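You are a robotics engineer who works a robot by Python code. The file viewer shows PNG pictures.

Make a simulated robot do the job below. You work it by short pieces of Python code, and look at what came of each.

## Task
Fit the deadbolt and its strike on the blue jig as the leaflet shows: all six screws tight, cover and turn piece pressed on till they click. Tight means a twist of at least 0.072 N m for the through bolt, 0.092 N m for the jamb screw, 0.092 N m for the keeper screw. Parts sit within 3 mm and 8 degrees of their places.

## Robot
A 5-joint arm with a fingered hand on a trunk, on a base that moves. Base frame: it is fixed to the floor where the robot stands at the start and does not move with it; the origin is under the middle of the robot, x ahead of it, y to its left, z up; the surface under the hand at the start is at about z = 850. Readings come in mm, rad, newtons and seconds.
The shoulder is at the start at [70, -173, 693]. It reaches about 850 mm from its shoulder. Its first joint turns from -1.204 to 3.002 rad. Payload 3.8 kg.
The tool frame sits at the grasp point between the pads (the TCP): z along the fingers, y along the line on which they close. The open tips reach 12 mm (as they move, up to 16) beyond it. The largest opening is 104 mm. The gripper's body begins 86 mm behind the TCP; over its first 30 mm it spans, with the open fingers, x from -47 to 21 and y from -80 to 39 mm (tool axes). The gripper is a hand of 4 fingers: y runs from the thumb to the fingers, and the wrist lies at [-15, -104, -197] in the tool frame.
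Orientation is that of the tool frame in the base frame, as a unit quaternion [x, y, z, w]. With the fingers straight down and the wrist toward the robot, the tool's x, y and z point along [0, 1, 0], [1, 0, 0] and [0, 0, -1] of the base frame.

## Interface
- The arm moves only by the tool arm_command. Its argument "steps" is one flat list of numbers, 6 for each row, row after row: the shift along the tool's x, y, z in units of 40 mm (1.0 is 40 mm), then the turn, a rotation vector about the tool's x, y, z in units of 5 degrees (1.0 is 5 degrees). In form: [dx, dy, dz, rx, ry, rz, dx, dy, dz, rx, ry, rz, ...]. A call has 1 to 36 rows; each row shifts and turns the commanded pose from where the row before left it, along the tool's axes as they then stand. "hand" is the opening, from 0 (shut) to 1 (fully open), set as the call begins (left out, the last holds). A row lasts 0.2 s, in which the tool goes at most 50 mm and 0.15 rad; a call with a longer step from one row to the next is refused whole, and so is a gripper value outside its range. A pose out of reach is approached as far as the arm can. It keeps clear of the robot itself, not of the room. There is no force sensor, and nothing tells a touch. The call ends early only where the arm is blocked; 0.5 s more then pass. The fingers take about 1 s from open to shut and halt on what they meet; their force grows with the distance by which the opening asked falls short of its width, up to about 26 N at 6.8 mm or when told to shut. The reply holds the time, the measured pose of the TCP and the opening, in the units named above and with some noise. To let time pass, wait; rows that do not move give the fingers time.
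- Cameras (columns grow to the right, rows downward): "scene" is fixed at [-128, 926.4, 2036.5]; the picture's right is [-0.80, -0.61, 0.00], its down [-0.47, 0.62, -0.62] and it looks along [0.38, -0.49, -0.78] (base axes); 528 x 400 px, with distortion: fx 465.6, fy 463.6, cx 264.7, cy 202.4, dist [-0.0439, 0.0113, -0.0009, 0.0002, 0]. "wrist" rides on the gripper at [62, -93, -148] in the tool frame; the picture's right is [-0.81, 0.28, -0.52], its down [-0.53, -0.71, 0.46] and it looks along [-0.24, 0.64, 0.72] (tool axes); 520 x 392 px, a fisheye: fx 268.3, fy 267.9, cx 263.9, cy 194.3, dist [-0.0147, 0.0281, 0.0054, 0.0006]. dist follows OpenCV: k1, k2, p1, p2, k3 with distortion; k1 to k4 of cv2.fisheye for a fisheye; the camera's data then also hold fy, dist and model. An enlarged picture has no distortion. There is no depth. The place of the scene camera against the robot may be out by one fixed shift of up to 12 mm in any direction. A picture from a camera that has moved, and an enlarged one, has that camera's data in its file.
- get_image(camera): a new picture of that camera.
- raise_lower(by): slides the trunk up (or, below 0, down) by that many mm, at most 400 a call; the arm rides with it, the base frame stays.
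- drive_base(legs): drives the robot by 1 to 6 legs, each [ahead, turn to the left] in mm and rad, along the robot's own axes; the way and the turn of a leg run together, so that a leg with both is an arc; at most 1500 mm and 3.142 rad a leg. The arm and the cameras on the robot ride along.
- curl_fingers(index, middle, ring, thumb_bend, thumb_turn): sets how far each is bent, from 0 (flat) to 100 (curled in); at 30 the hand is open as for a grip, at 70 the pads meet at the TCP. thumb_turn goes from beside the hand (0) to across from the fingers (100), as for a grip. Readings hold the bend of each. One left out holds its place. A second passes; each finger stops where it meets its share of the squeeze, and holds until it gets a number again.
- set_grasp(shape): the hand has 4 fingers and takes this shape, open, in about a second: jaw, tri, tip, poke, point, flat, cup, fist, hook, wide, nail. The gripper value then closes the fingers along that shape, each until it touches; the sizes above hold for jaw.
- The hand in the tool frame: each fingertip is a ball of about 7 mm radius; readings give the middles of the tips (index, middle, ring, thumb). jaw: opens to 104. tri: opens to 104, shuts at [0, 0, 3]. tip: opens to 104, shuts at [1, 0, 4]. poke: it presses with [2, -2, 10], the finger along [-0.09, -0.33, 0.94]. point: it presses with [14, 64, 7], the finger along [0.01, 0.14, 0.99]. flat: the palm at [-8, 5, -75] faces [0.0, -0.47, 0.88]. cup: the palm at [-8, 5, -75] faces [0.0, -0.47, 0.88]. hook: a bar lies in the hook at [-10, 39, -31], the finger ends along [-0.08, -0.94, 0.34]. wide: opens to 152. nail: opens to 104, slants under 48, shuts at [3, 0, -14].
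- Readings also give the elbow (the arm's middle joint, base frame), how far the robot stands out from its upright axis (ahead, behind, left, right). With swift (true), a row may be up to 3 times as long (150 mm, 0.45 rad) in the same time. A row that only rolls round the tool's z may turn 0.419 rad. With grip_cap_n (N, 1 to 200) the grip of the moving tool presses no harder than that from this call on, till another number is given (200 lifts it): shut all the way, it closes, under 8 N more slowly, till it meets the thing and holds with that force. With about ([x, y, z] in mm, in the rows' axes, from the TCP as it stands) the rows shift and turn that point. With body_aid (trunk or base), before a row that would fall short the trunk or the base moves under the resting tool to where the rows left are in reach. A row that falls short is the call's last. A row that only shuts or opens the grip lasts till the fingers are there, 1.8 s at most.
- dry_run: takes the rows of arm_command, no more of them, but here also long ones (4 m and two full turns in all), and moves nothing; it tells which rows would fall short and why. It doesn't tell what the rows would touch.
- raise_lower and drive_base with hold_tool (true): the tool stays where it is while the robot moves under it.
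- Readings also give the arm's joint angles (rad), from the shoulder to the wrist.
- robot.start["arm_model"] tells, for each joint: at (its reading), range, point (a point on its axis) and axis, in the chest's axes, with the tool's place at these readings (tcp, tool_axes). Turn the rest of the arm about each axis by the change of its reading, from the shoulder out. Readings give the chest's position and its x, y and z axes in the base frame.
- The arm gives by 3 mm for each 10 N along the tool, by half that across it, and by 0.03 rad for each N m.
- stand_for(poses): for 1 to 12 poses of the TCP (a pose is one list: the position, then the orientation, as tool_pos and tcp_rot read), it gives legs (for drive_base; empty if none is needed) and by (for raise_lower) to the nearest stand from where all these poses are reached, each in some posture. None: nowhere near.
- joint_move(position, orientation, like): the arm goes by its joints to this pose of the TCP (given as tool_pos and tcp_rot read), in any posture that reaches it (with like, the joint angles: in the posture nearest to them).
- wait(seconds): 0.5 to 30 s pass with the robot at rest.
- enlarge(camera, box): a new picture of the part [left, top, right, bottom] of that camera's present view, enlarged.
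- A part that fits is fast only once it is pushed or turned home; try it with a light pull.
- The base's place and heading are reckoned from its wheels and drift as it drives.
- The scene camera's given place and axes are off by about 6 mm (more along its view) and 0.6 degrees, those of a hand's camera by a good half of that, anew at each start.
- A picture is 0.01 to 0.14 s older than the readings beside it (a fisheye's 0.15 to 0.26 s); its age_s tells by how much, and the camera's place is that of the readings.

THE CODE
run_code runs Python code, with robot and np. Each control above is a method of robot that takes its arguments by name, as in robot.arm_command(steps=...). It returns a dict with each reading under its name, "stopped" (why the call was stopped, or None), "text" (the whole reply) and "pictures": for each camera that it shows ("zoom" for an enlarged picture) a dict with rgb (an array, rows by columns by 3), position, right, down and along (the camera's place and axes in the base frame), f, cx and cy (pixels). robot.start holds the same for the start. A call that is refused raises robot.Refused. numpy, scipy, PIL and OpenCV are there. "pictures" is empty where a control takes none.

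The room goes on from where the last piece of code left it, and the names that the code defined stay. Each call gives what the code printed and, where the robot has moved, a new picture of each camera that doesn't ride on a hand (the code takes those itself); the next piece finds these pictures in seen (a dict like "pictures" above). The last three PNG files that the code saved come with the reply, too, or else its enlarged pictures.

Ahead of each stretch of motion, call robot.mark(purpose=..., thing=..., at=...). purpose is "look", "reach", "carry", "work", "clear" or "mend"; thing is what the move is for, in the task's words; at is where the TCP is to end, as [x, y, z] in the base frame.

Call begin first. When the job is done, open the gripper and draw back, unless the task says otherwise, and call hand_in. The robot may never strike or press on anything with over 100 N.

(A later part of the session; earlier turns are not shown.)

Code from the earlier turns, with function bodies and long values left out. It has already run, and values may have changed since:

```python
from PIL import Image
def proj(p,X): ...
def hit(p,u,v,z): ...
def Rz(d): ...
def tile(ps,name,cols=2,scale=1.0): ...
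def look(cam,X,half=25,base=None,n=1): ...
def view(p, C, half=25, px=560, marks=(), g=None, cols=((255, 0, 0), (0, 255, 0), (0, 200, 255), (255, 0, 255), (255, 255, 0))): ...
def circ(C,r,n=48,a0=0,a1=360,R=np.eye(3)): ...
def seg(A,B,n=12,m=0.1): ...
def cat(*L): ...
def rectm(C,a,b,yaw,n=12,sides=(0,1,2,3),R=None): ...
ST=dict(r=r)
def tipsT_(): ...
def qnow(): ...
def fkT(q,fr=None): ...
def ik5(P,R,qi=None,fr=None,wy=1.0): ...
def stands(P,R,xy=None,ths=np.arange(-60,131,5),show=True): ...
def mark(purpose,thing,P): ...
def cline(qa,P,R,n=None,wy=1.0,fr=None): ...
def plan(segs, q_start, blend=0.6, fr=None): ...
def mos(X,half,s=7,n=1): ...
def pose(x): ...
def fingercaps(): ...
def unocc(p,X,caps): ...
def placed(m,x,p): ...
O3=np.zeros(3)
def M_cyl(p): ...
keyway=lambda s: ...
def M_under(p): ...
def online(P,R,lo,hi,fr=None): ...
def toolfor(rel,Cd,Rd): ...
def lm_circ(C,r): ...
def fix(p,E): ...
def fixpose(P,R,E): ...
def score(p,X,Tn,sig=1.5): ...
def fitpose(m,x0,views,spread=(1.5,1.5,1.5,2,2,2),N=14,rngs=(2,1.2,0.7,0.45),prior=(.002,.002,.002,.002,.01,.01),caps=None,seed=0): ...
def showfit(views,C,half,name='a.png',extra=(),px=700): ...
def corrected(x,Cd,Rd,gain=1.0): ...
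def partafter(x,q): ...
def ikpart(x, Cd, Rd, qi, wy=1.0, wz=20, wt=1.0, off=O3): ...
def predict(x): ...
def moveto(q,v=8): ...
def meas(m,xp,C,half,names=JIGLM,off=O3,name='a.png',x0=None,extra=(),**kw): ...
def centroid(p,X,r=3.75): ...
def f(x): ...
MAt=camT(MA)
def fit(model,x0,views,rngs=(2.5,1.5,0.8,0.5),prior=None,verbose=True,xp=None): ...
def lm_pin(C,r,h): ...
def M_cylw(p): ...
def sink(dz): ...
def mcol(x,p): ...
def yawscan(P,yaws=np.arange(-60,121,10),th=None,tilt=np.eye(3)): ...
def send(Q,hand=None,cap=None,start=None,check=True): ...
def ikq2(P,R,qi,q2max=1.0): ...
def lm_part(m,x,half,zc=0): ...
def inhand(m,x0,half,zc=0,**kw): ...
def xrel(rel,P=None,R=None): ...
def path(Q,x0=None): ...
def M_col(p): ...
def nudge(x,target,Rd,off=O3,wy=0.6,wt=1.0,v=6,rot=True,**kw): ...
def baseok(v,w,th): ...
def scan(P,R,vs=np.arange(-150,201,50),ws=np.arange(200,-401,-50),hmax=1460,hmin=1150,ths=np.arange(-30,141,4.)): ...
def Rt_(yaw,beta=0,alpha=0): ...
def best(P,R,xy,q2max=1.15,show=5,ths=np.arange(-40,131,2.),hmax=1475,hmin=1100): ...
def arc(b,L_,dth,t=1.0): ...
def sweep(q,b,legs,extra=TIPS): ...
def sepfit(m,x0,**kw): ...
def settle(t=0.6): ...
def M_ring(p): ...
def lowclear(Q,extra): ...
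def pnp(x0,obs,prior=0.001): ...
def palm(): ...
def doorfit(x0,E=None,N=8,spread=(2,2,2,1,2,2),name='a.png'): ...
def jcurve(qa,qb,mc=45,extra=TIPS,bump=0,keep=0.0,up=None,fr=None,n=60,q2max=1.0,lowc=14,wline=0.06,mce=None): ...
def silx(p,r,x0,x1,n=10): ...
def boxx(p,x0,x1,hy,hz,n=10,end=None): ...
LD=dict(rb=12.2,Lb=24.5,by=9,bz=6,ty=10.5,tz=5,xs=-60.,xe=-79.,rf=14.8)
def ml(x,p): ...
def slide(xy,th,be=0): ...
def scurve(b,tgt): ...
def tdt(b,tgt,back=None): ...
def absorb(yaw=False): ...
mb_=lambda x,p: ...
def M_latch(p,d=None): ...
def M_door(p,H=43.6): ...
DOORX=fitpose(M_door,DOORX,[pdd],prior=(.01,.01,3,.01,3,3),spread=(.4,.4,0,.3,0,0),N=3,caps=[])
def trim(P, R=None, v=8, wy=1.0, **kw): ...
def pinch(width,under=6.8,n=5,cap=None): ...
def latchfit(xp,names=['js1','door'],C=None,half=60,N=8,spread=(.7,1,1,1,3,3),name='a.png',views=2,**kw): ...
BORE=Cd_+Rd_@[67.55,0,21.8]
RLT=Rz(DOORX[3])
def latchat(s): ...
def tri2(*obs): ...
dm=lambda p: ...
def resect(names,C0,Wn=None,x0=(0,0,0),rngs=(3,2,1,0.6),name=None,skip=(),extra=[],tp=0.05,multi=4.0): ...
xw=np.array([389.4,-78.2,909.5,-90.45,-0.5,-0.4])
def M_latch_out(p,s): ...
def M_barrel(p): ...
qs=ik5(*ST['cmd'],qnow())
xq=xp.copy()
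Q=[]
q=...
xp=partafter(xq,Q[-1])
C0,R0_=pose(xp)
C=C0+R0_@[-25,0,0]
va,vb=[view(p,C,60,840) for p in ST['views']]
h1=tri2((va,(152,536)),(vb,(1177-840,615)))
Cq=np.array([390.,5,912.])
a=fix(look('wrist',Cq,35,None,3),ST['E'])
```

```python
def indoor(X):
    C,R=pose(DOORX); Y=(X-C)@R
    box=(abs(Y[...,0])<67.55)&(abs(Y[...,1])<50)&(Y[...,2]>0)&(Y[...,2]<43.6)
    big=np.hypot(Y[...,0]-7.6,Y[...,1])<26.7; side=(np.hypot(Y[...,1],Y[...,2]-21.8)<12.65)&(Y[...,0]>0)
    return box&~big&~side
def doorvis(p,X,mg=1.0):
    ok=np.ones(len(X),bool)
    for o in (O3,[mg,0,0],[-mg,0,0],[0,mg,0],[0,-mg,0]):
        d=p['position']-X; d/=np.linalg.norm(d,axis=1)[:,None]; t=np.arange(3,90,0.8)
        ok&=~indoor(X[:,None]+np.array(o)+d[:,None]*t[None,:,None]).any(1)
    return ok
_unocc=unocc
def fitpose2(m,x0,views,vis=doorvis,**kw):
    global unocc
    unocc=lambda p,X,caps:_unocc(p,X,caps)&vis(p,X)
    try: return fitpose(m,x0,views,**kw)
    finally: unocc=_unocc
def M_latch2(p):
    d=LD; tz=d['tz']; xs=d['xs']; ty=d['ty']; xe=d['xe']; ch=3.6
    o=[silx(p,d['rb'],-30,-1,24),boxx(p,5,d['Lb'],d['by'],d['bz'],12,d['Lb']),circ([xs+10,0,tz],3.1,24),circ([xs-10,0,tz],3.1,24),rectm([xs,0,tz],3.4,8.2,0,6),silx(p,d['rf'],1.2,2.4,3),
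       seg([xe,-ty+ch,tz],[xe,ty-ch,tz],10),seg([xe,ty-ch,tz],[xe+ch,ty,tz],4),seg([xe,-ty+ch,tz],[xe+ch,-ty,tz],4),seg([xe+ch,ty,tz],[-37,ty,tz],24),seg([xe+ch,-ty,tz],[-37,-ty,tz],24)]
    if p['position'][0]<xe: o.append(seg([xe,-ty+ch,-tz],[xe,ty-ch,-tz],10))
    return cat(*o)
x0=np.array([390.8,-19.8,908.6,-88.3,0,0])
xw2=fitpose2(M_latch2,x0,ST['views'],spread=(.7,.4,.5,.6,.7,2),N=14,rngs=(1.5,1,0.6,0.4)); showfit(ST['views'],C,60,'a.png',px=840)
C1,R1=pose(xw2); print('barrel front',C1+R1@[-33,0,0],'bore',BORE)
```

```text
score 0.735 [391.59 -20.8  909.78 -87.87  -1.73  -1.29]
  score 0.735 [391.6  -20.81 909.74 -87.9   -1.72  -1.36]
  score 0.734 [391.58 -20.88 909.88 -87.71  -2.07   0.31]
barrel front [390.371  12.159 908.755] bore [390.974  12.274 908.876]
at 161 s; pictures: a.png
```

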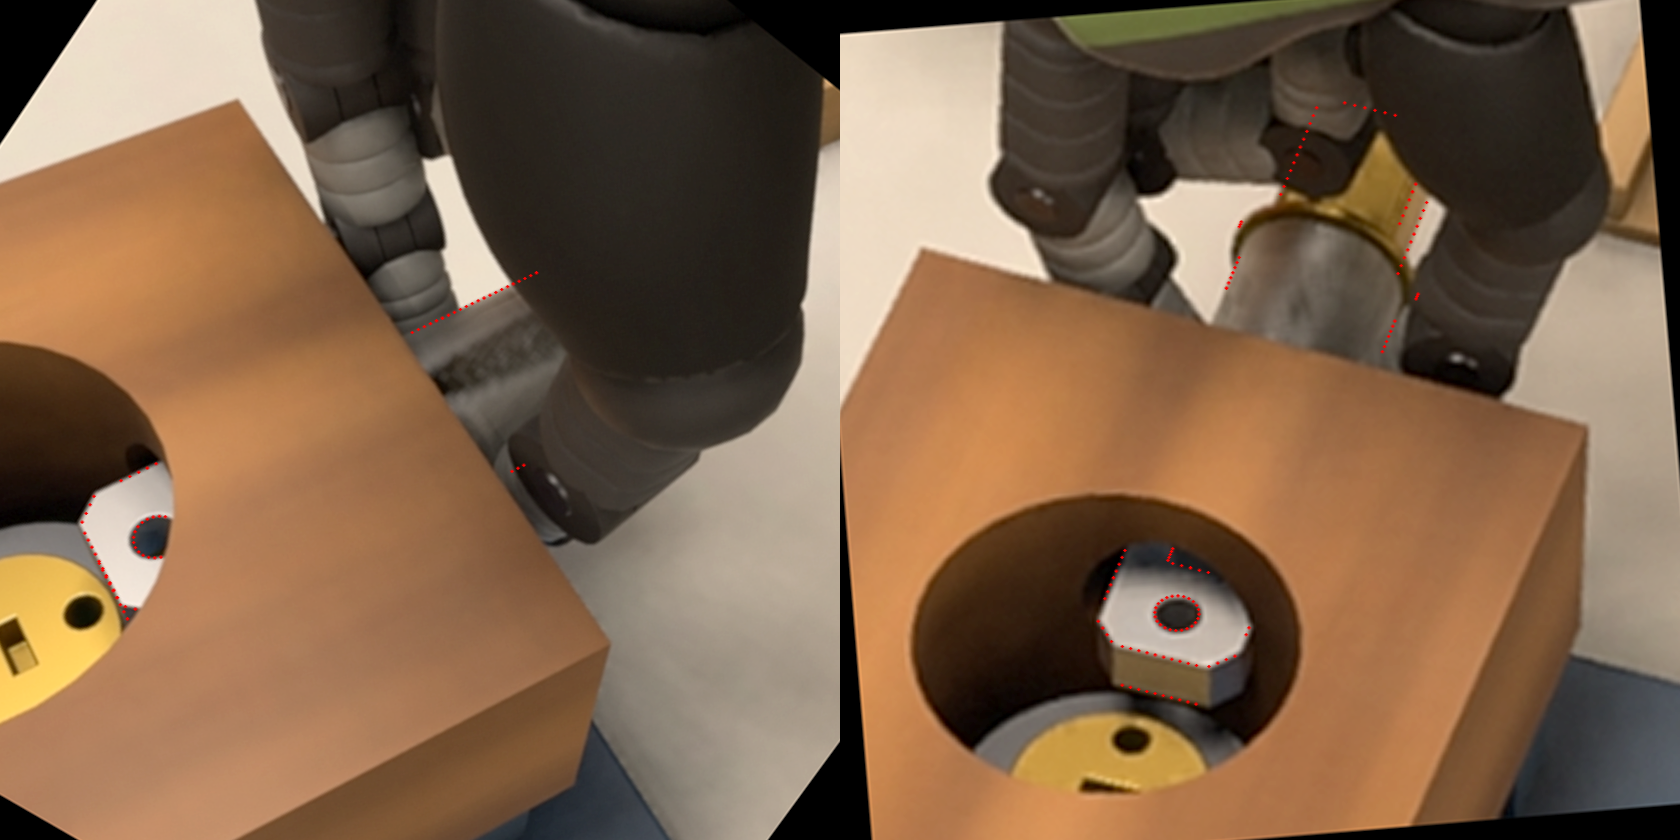

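```python
def shifts(ds,v=3,R=None,wy=1.0,**kw):
    # chain of small shifts (table axes) of the commanded pose
    Pc,Rc_=ST['cmd']; R=Rc_ if R is None else R; q=qs=ik5(Pc,Rc_,qnow()); Q=[]; P=Pc.copy()
    for d in ds:
        d=np.asarray(d,float); n=max(int(np.ceil(np.linalg.norm(d)/v)),1)
        for i in range(n): P=P+d/n; q=ik5(P,R,q,wy=wy); Q.append(q)
    return send(np.array(Q),**kw)
mark('work','latch',ST['cmd'][0]+[0.9,0,0.6])
shifts([(0,-2.5,0),(0.5,0,0.3),(0.4,0,0.3),(0,1.2,0),(0,1.3,0)]); settle(0.6)
def lfit(x0,names=['js1','js3','door'],C=None,N=10,half=60):
    C0,R0_=pose(x0); C=C0+R0_@[-30,0,0] if C is None else C
    E=resect(names,C,x0=ST['E'][1][:3],extra=palm()[:1],multi=0); ST['E']=E
    ST['views']=[fix(look('wrist',C+E[1][:3],half*1.1,None,3),E),mos(C,half,8,2)]
    out=[]
    x=fitpose2(M_latch2,x0,ST['views'],spread=(.7,1.5,.5,.6,.7,2),N=N,rngs=(2,1.2,0.6,0.4)); showfit(ST['views'],C,half,'a.png',px=840)
    C1,R1=pose(x); print('s',round(-(C1-BORE)[1],2),'barrel front',(C1+R1@[-33,0,0]).round(2),'cmd',ST['cmd'][0].round(2)); return x
xw2=lfit(np.array([391.4,-18,909.3,-89,-0.5,0]))
```

```text
t 162.4 tool [389.28   1.18 911.61] ypr [1.66 1.3  0.95] gap 19.2 base [ -27.74 -240.31   90.49 1383.91]
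resect [-0.83 -1.12  0.81  0.26 -0.06 -0.23] scores [np.float32(0.69)] {'js1': (np.float32(0.6), [0.1, -0.6]), 'js3': (np.float32(0.61), [0.1, 0.3]), 'door': (np.float32(0.86), [-0.0, -0.2])}
Traceback (most recent call last):
  File "code122", line 16, in fitpose2
    try: return fitpose(m,x0,views,**kw)
                ~~~~~~~^^^^^^^^^^^^^^^^^
  File "code43", line 16, in fitpose
    x=fit(mod,xi,views,rngs,prior,False); out.append((sum(score(p,*mod(x,p),max(1.0,round(0.18*p['f']/np.linalg.norm(x0[:3]-p['position']),1))) for p in views),x))
  File "code47", line 4, in fit
    obs=[edges(p,*model(x,p),rng) for p in views]; wt=np.concatenate([o[2] for o in obs]); c=max(rng/4,0.15)
                  ~~~~~^^^^^
  File "code43", line 11, in mod
    def mod(x,p): X,Tn=placed(m,x,p); k=ms[id(p)]; return X[k],Tn[k]
                                                          ~^^^
IndexError: boolean index did not match indexed array along axis 0; size of axis is 242 but size of corresponding boolean axis is 252
at 163 s; pictures: scene, 1397_zoom.png, 1398_zoom.png, 1399_zoom.png
```

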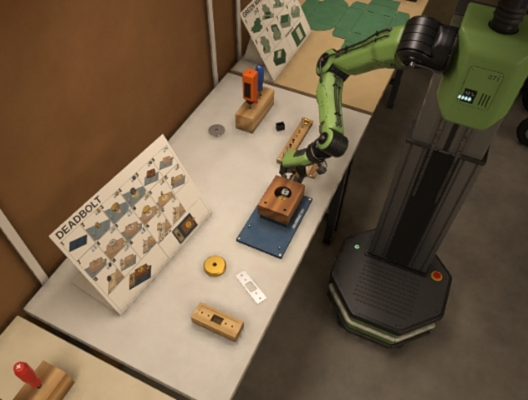

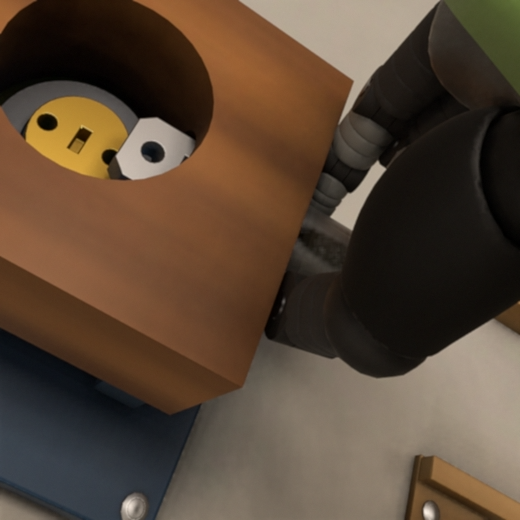

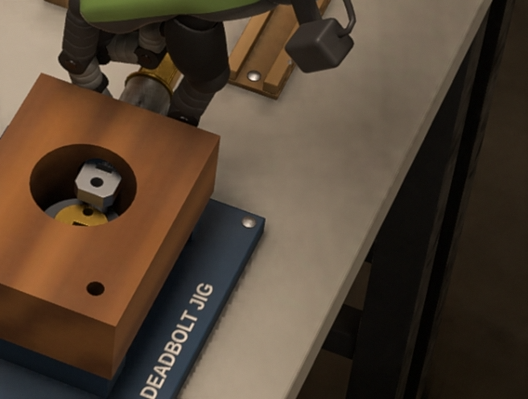

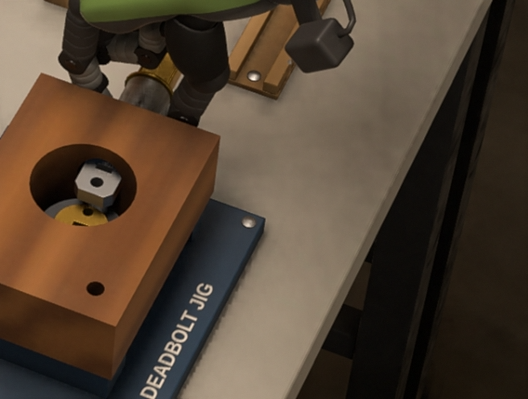

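```python
def M_latch2(p):
    d=LD; tz=d['tz']; xs=d['xs']; ty=d['ty']; xe=d['xe']; ch=3.6; sc=np.linalg.norm(p['position'])>600
    o=[silx(p,d['rb'],-30,-1,24),circ([xs+10,0,tz],3.1,24),circ([xs-10,0,tz],3.1,24),rectm([xs,0,tz],3.4,8.2,0,6),silx(p,d['rf'],1.2,2.4,3),
       seg([xe,-ty+ch,tz],[xe,ty-ch,tz],10),seg([xe,ty-ch,tz],[xe+ch,ty,tz],4),seg([xe,-ty+ch,tz],[xe+ch,-ty,tz],4),seg([xe+ch,ty,tz],[-37,ty,tz],24),seg([xe+ch,-ty,tz],[-37,-ty,tz],24)]
    if sc: o+=[seg([xe,-ty+ch,-tz],[xe,ty-ch,-tz],10),boxx(p,5,d['Lb'],d['by'],d['bz'],12,d['Lb'])]
    return cat(*o)
xw2=lfit(np.array([391.4,-16,909.3,-89,-0.5,0])); print(tipsT_())
```

```text
resect [-0.76 -1.34  1.15  0.26 -0.06 -0.14] scores [np.float32(0.79)] {'js1': (np.float32(0.78), [-0.0, -0.2]), 'js3': (np.float32(0.72), [0.1, 0.2]), 'door': (np.float32(0.87), [0.0, -0.0])}
  score 0.795 [391.87 -16.55 908.4  -89.13  -0.06  -1.97]
  score 0.795 [391.89 -16.51 908.46 -89.09  -0.08  -2.1 ]
  score 0.794 [391.91 -16.49 908.46 -89.06  -0.07  -1.82]
s 28.83 barrel front [391.37  16.44 908.35] cmd [390.55   0.93 911.81]
[[406.233   2.546 908.212]
 [384.784  -8.075 970.475]
 [384.921 -25.699 977.889]
 [371.715   2.031 908.621]]
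at 163 s; pictures: a.png
```

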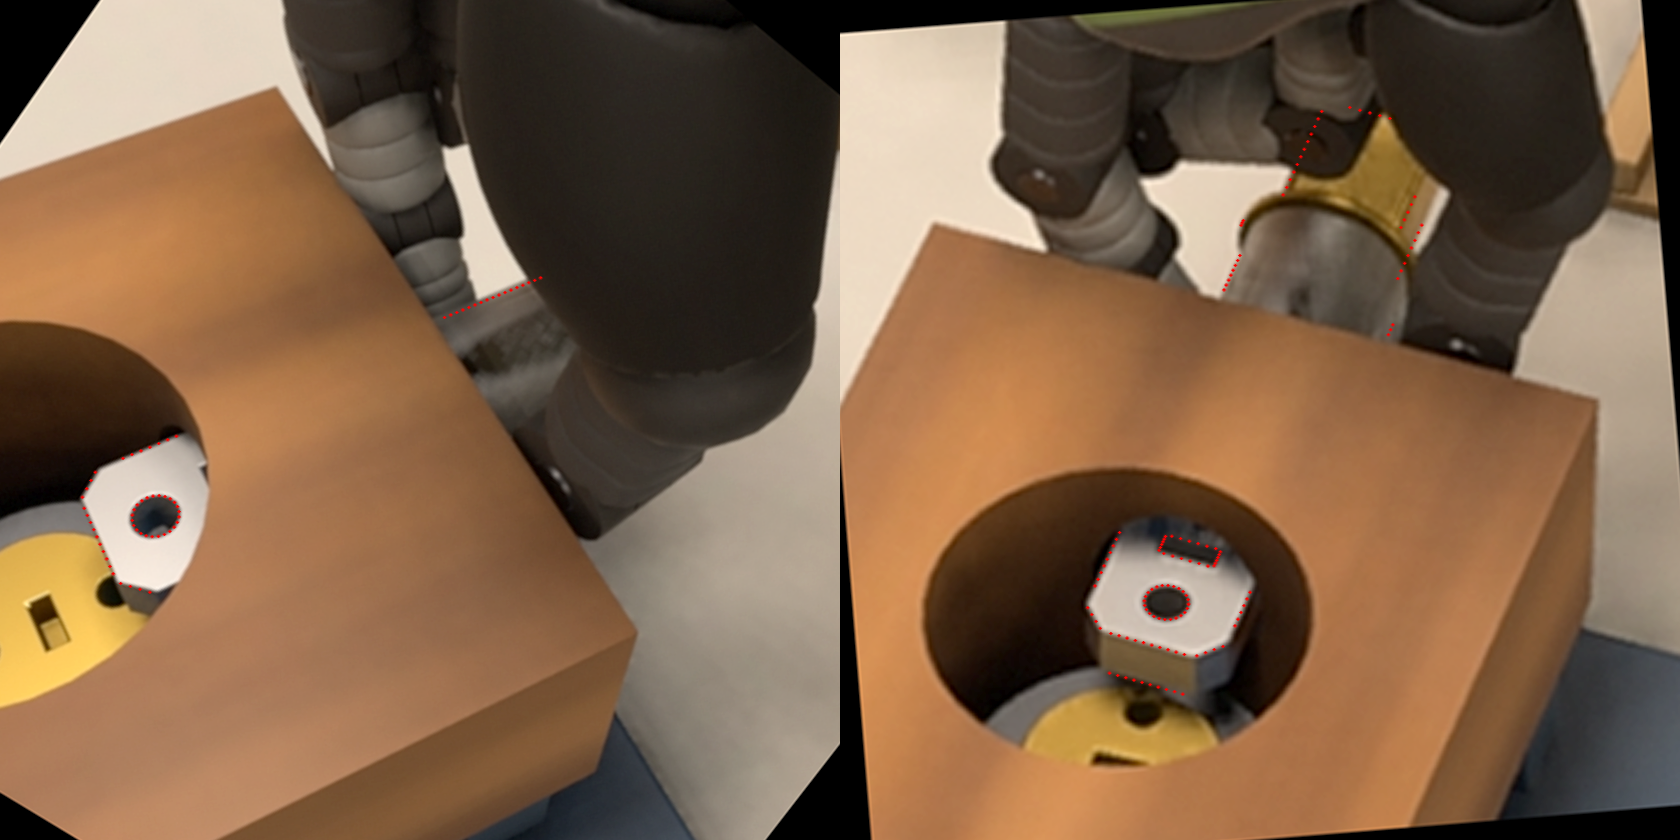

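```python
Pc,Rcm=ST['cmd']; tgt=Pc+[0,-33,-3.0]
mark('reach','latch',tgt)
qs=ik5(Pc,Rcm,qnow()); Q=cline(qs,tgt,Rcm)
send(np.vstack([[qs]*3,plan([(Q,12)],qs)]),hand=40/104); settle(0.6)
xw2=lfit(np.array([391.4,-16.5,906.3,-89.5,4.5,0])); print(tipsT_())
```

```text
t 165.6 tool [390.48 -32.81 908.91] ypr [1.66 1.06 1.05] gap 40.8 base [ -27.8  -240.6    90.49 1383.91]
resect [-1.58 -0.63 -0.39  0.33 -0.07 -0.07] scores [np.float32(0.81)] {'js1': (np.float32(0.85), [0.0, -0.0]), 'js3': (np.float32(0.7), [0.1, 0.1]), 'door': (np.float32(0.87), [-0.1, -0.0])}
  score 0.816 [391.91 -16.93 905.6  -88.8    5.2   -1.55]
  score 0.815 [391.97 -17.   905.49 -88.77   5.25  -1.95]
  score 0.815 [391.97 -17.01 905.49 -88.79   5.21  -2.02]
s 29.2 barrel front [391.22  15.93 908.57] cmd [390.55 -32.07 908.81]
[[417.609 -32.045 905.018]
 [386.352 -42.409 954.999]
 [383.043 -58.963 964.885]
 [362.433 -33.852 904.779]]
at 166 s; pictures: scene, a.png
```

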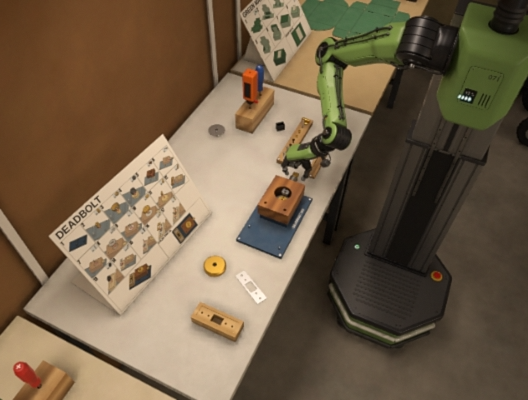

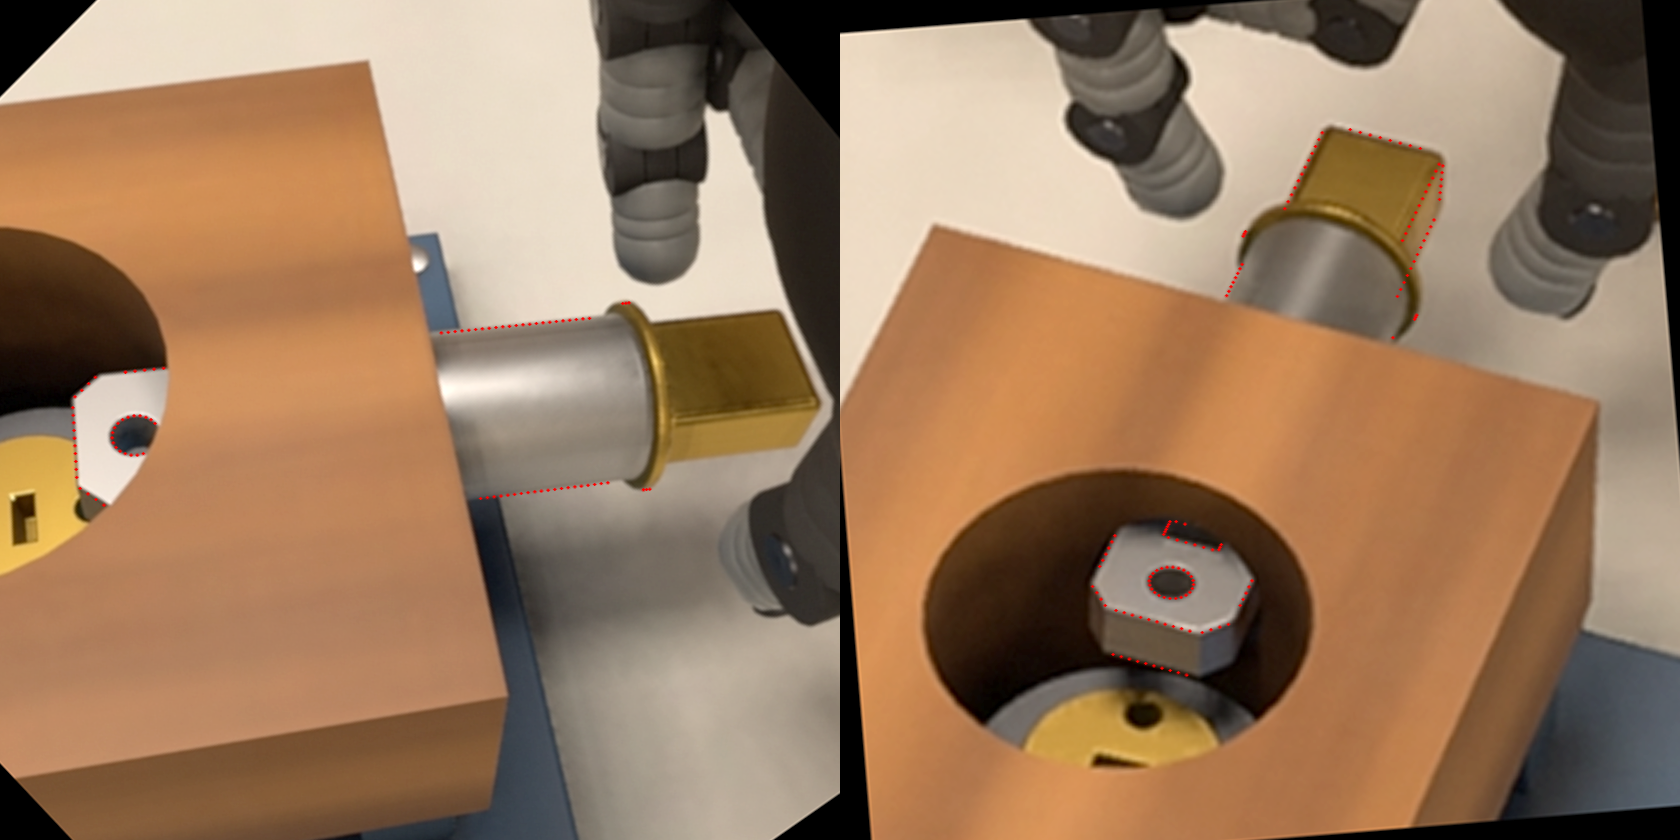

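```python
pinch(18,7.0,n=5)
Pc,Rcm=ST['cmd']; mark('work','latch',Pc+[-0.5,30.5,4.5])
qs=ik5(Pc,Rcm,qnow()); Q1=cline(qs,Pc+[-0.5,2.0,4.5],Rcm); Q2=cline(Q1[-1],Pc+[-0.5,24,4.5],Rcm); Q3=cline(Q2[-1],Pc+[-0.5,30.5,4.5],Rcm)
send(plan([(Q1,3),(Q2,6),(Q3,3)],qs)); settle(0.6)
xw2=lfit(np.array([391.0,11.5,908.8,-89.8,0,0])); print(tipsT_())
```

```text
t 168.3 tool [390.52 -32.61 908.71] ypr [1.66 1.05 0.89] gap 13.9 base [ -27.68 -240.53   90.49 1383.91]
[[1.4, 12.9, 4.4], [-8.5, -2.8, -58.4], [-24.8, -4.9, -65.9], [0.8, -16.0, 2.6]] [65.0, 100.0, 100.0, 63.0, 100.0]
t 170.2 tool [390.19  -3.49 912.91] ypr [1.66 1.3  0.95] gap 13.9 base [ -27.87 -240.49   90.48 1383.91]
resect [-0.19 -0.25 -0.04  0.11  0.08  0.12] scores [np.float32(0.66)] {'js1': (np.float32(0.79), [-0.0, -0.1]), 'js3': (np.float32(0.3), [0.9, 0.2]), 'door': (np.float32(0.88), [0.1, -0.1])}
  score 0.962 [391.36  12.24 907.89 -89.87   0.38  -1.04]
  score 0.962 [391.36  12.25 907.86 -89.89   0.37  -1.17]
  score 0.962 [391.3   12.29 907.91 -89.93   0.33  -1.08]
s 0.03 barrel front [391.28  45.24 908.1 ] cmd [390.05  -1.57 913.31]
[[403.609  -2.149 908.333]
 [386.454 -12.853 971.092]
 [386.558 -29.276 978.425]
 [374.374  -2.93  909.958]]
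at 171 s; pictures: scene, a.png
```

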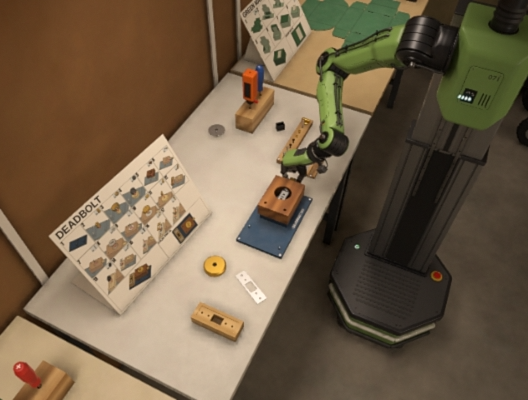

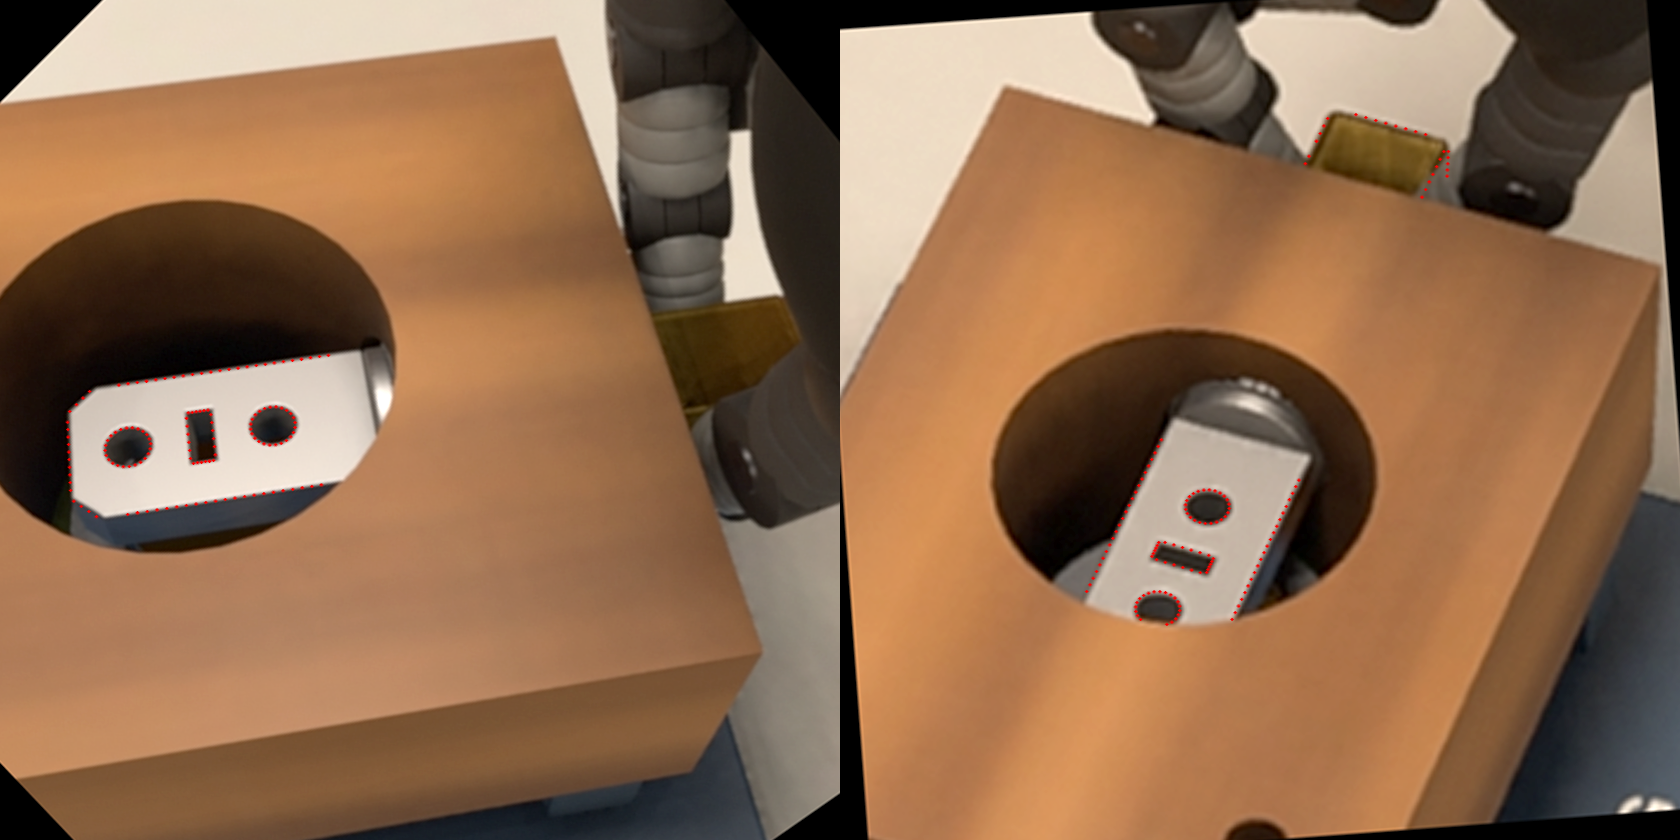

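```python
print(tri2((va,(83,612)),(vb,(290,739))))
print(hit(va,83,612,897.6),hit(vb,290,739,897.6))
LATX=xw2.copy(); Cl,Rl=pose(LATX); print('slot',Cl+Rl@[-60,0,4.4],Cl+Rl@[-60,0,-4.4])
Cq=np.array([390.5,72,905.]); a=fix(look('wrist',Cq,25,None,4),ST['E']); 
cyl=lambda c,yaw:np.vstack([ (circ([10,0,0],2.6)[0]),circ([-10,0,0],2.6)[0],rectm([0,0,0],3.3,8.4,0,6)[0]])@Rz(yaw).T+c
tile([view(a,Cq,22,840,marks=[cyl([389.7,71.9,897.6],92.6)],g=None)],'a.png',1)
tile([view(va,[389.7,68,897.6],14,600,marks=[cyl([389.7,71.9,897.6],92.6)]),view(vb,[389.7,68,897.6],14,600,marks=[cyl([389.7,71.9,897.6],92.6)])],'b.png',2)
```

```text
(array([391.41 ,  61.733, 897.441]), [np.float64(0.010079060207084548), np.float64(0.010079060207243645)])
[391.329  61.728 897.6  ] [391.354  61.862 897.6  ]
slot [391.138  72.214 912.68 ] [391.298  72.273 903.881]
at 171 s; pictures: a.png, b.png
```

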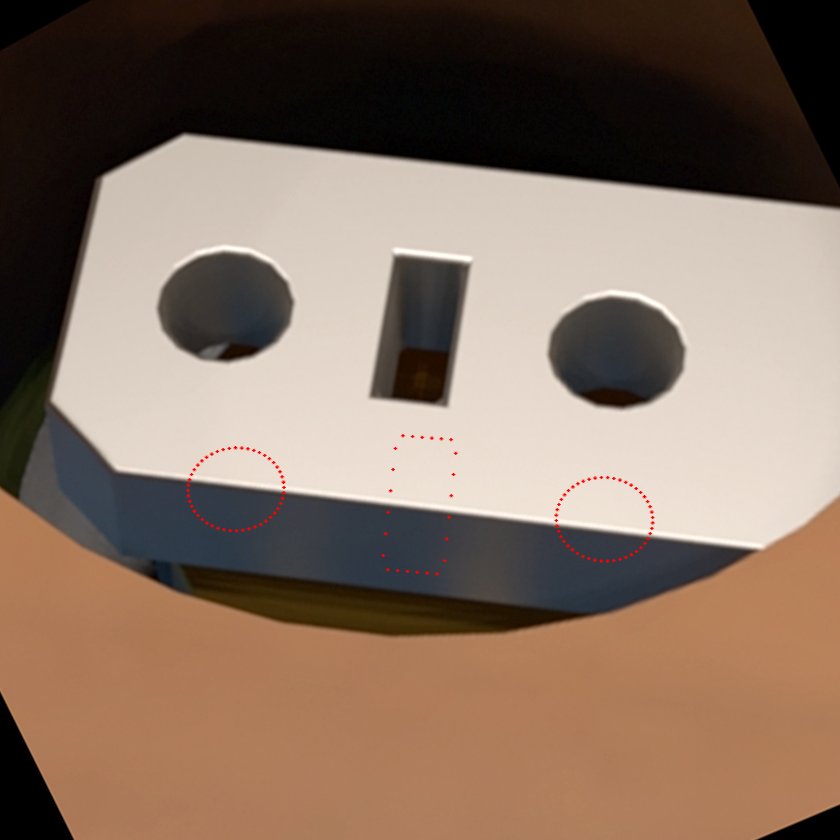

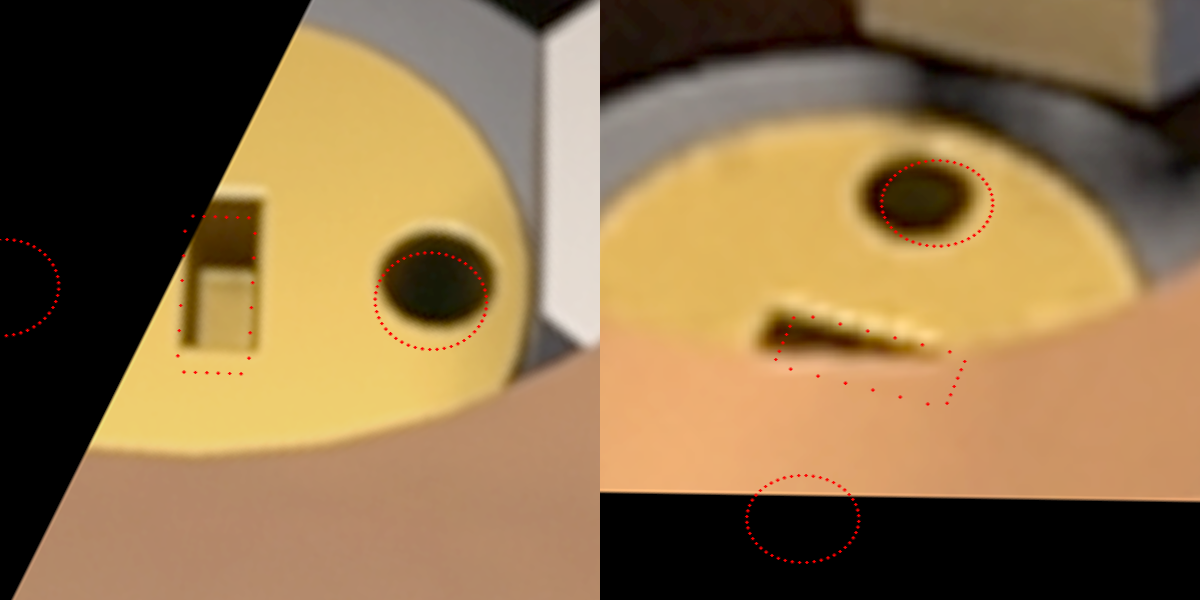

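```python
im=Image.open('leaflet.png'); print(im.size); im.save('a.png')
Cq=np.array([470.5,-230,885.]); 
b=mos(Cq,130,7,1); tile([view(b,Cq,130,900),view(MAt,Cq,130,900) if abs(proj(MAt,Cq)[0]).max()<5000 else b],'b.png',2)
```

```text
(1800, 1270)
at 171 s; pictures: a.png, b.png
```

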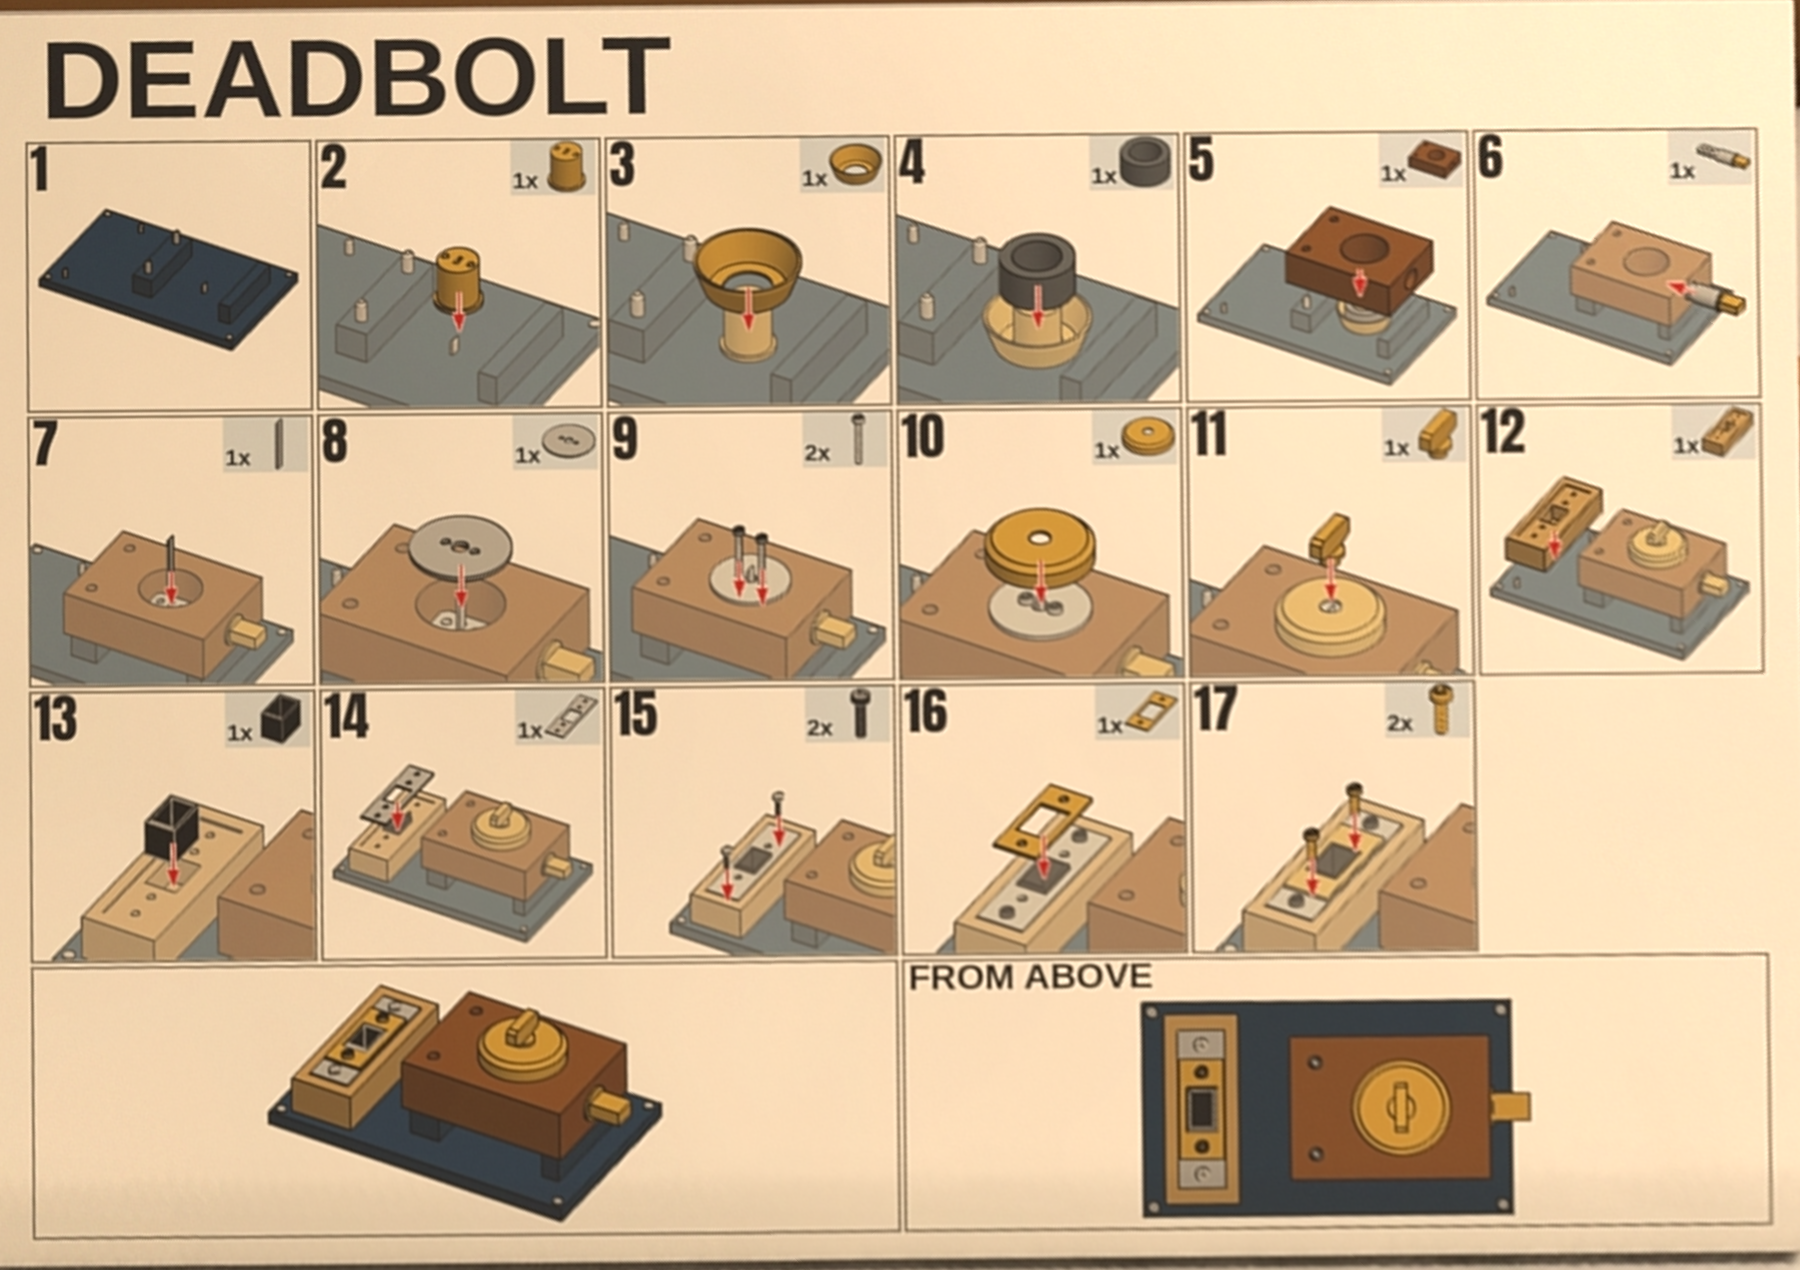

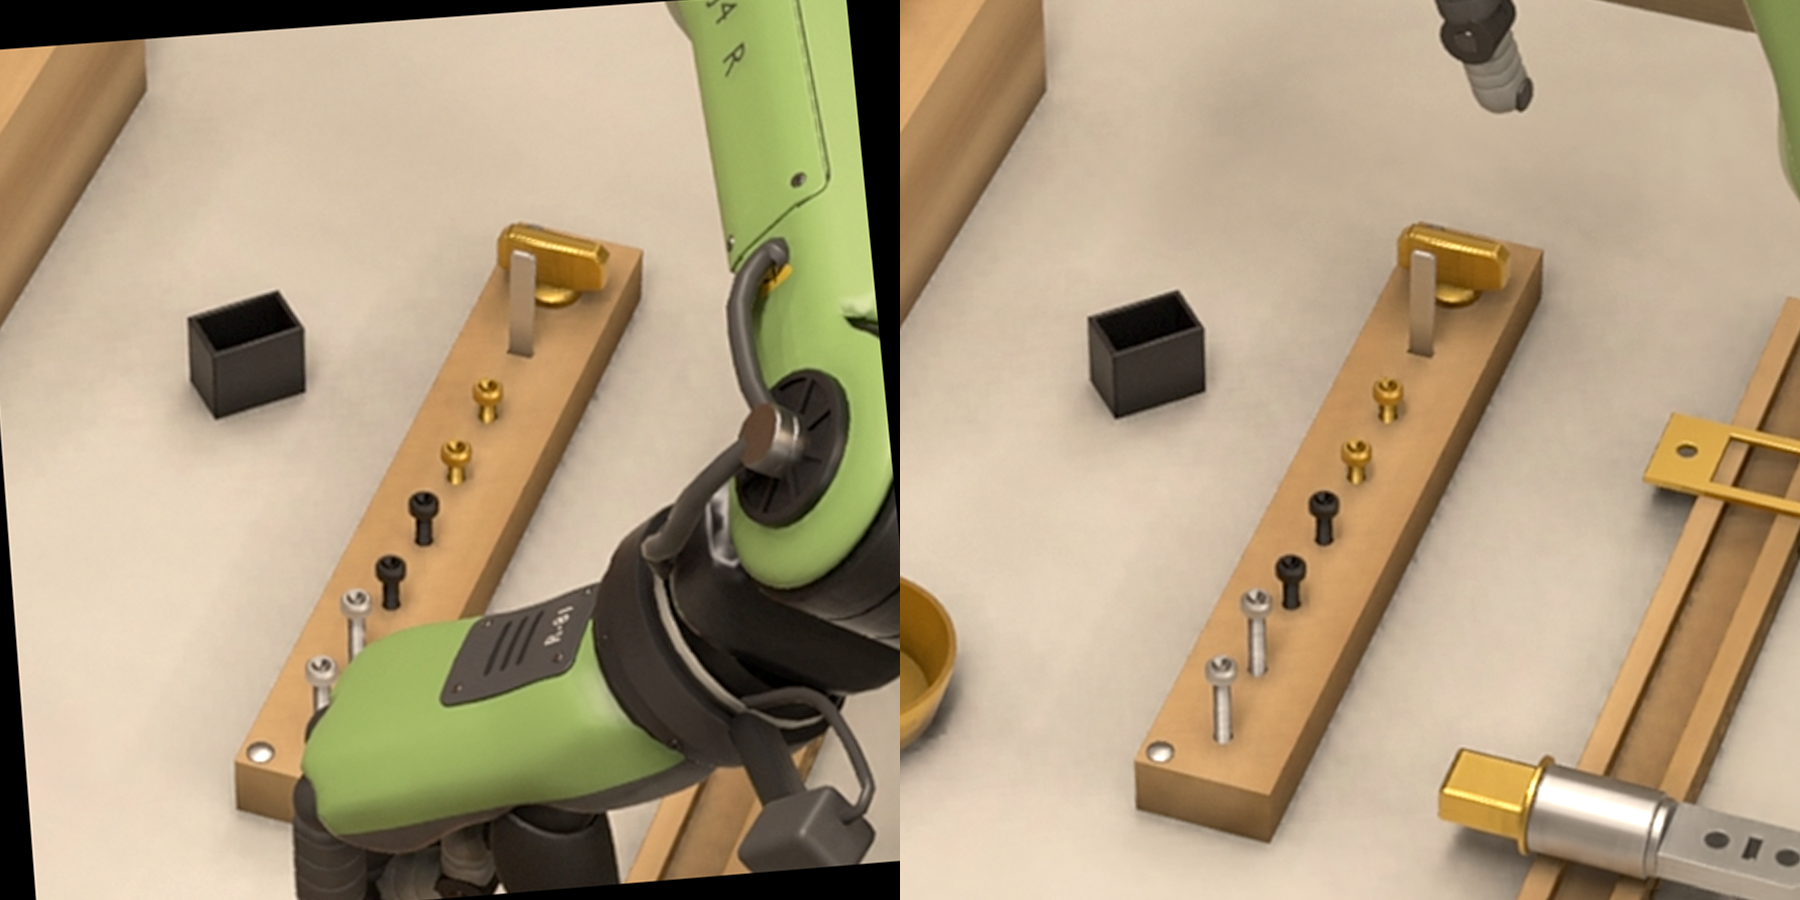

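```python
TP=np.array([470.5,-295,903.]); TQ=np.array([391.1,72.1,941.])
for beta in (0,12,25,35):
    print('beta',beta,'pick'); stands(TP,Rt_(90,beta),ths=np.arange(20,120,4)); print(' place'); stands(TQ,Rt_(90,beta),ths=np.arange(40,130,4))
```

```text
beta 0 pick
th  52.0 h  1392 q [-1.07  1.47  1.69  0.26  0.91] sens [ 0.55  0.76 -2.25] (80, 'leaf2') los 29
th  56.0 h  1411 q [-1.08  1.37  1.63  0.29  0.86] sens [ 0.27  0.34 -0.99] (80, 'leaf2') los 29
th  60.0 h  1428 q [-1.09  1.27  1.57  0.33  0.83] sens [ 0.18  0.19 -0.64] (80, 'leaf2') los 29
th  64.0 h  1444 q [-1.09  1.18  1.49  0.37  0.79] sens [ 0.13  0.12 -0.48] (80, 'leaf2') los 29
th  68.0 h  1459 q [-1.08  1.09  1.42  0.41  0.76] sens [ 0.11  0.08 -0.38] (80, 'leaf2') los 29
th  72.0 h  1474 q [-1.07  1.    1.33  0.46  0.74] sens [ 0.1   0.05 -0.31] (80, 'leaf2') los 29
 place
th  88.0 h  1402 q [-0.93  1.43  1.96 -0.37  1.41] sens [-0.33  0.75 -1.05] (141, 'table') los 17
th  92.0 h  1433 q [-0.92  1.28  1.87 -0.32  1.31] sens [-0.12  0.35 -0.42] (141, 'table') los 17
th  96.0 h  1466 q [-0.9   1.13  1.77 -0.27  1.22] sens [-0.05  0.22 -0.25] (141, 'table') los 17
beta 12 pick
th  48.0 h  1386 q [-1.    1.41  1.84  0.01  0.69] sens [ 0.28  0.63 -1.14] (102, 'table') los 22
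th  52.0 h  1409 q [-1.01  1.29  1.77  0.05  0.63] sens [ 0.16  0.33 -0.63] (102, 'table') los 22
th  56.0 h  1432 q [-1.    1.19  1.69  0.1   0.58] sens [ 0.12  0.21 -0.44] (102, 'table') los 22
th  60.0 h  1454 q [-1.    1.08  1.6   0.15  0.54] sens [ 0.09  0.14 -0.33] (102, 'table') los 22
th  64.0 h  1476 q [-0.98  0.99  1.5   0.21  0.5 ] sens [ 0.08  0.1  -0.26] (102, 'table') los 22
 place
th  88.0 h  1385 q [-0.88  1.38  2.11 -0.69  1.23] sens [-0.3   0.51 -0.5 ] (140, 'table') los 8
th  92.0 h  1431 q [-0.83  1.14  1.98 -0.62  1.03] sens [-0.06  0.23 -0.14] (140, 'table') los 8
beta 25 pick
th  40.0 h  1339 q [-0.88  1.4   2.07 -0.24  0.47] sens [ 0.29  0.88 -1.01] (97, 'table') los 17
th  44.0 h  1372 q [-0.9   1.26  1.98 -0.2   0.38] sens [ 0.15  0.42 -0.49] (96, 'table') los 17
th  48.0 h  1405 q [-0.89  1.13  1.88 -0.14  0.3 ] sens [ 0.11  0.25 -0.32] (96, 'table') los 17
th  52.0 h  1438 q [-0.88  1.    1.76 -0.06  0.23] sens [ 0.09  0.16 -0.23] (96, 'table') los 17
th  56.0 h  1471 q [-0.86  0.89  1.63  0.02  0.17] sens [ 0.08  0.11 -0.18] (96, 'table') los 17
 place
th  40.0 h  1433 q [ 0.05 -0.31  1.67 -1.02 -1.12] sens [ 0.09 -0.09 -0.04] (134, 'table') los 2
th  44.0 h  1402 q [ 0.05 -0.26  1.81 -1.13 -1.04] sens [ 0.11 -0.1  -0.04] (134, 'table') los 2
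th  48.0 h  1354 q [ 0.07 -0.19  1.98 -1.31 -0.94] sens [ 0.14 -0.11 -0.03] (134, 'table') los 2
th  52.0 h  1241 q [ 0.25 -0.12  2.23 -1.73 -0.83] sens [ 0.22 -0.15 -0.02] (54, 'table') los 2
th  84.0 h  1440 q [-0.49  0.67  1.99 -0.87  0.26] sens [0.08 0.07 0.04] (134, 'table') los 2
beta 35 pick
th  32.0 h  1263 q [-0.75  1.49  2.28 -0.44  0.39] sens [ 0.69  2.16 -3.07] (92, 'table') los 16
th  36.0 h  1307 q [-0.79  1.31  2.19 -0.39  0.25] sens [ 0.21  0.68 -0.54] (90, 'table') los 16
th  40.0 h  1352 q [-0.8   1.13  2.07 -0.32  0.12] sens [ 0.13  0.34 -0.28] (90, 'table') los 16
th  44.0 h  1397 q [-0.8   0.97  1.93 -0.22  0.01] sens [ 0.1   0.2  -0.19] (90, 'table') los 16
th  48.0 h  1442 q [-0.77  0.83  1.77 -0.11 -0.08] sens [ 0.08  0.12 -0.14] (90, 'table') los 16
 place
th  68.0 h  1270 q [-0.04  0.31  2.37 -1.52 -0.45] sens [ 0.21 -0.1   0.06] (44, 'table') los 3
th  72.0 h  1296 q [-0.16  0.44  2.35 -1.41 -0.27] sens [ 0.18 -0.05  0.08] (86, 'table') los 3
th  76.0 h  1306 q [-0.26  0.58  2.35 -1.35 -0.08] sens [ 0.16 -0.01  0.1 ] (123, 'table') los 3
th  80.0 h  1307 q [-0.37  0.76  2.37 -1.33  0.15] sens [0.14 0.03 0.12] (128, 'table') los 3
th  84.0 h  1299 q [-0.52  1.    2.41 -1.32  0.46] sens [0.08 0.1  0.13] (128, 'table') los 3
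at 171 s; pictures: none, as the robot has not moved
```

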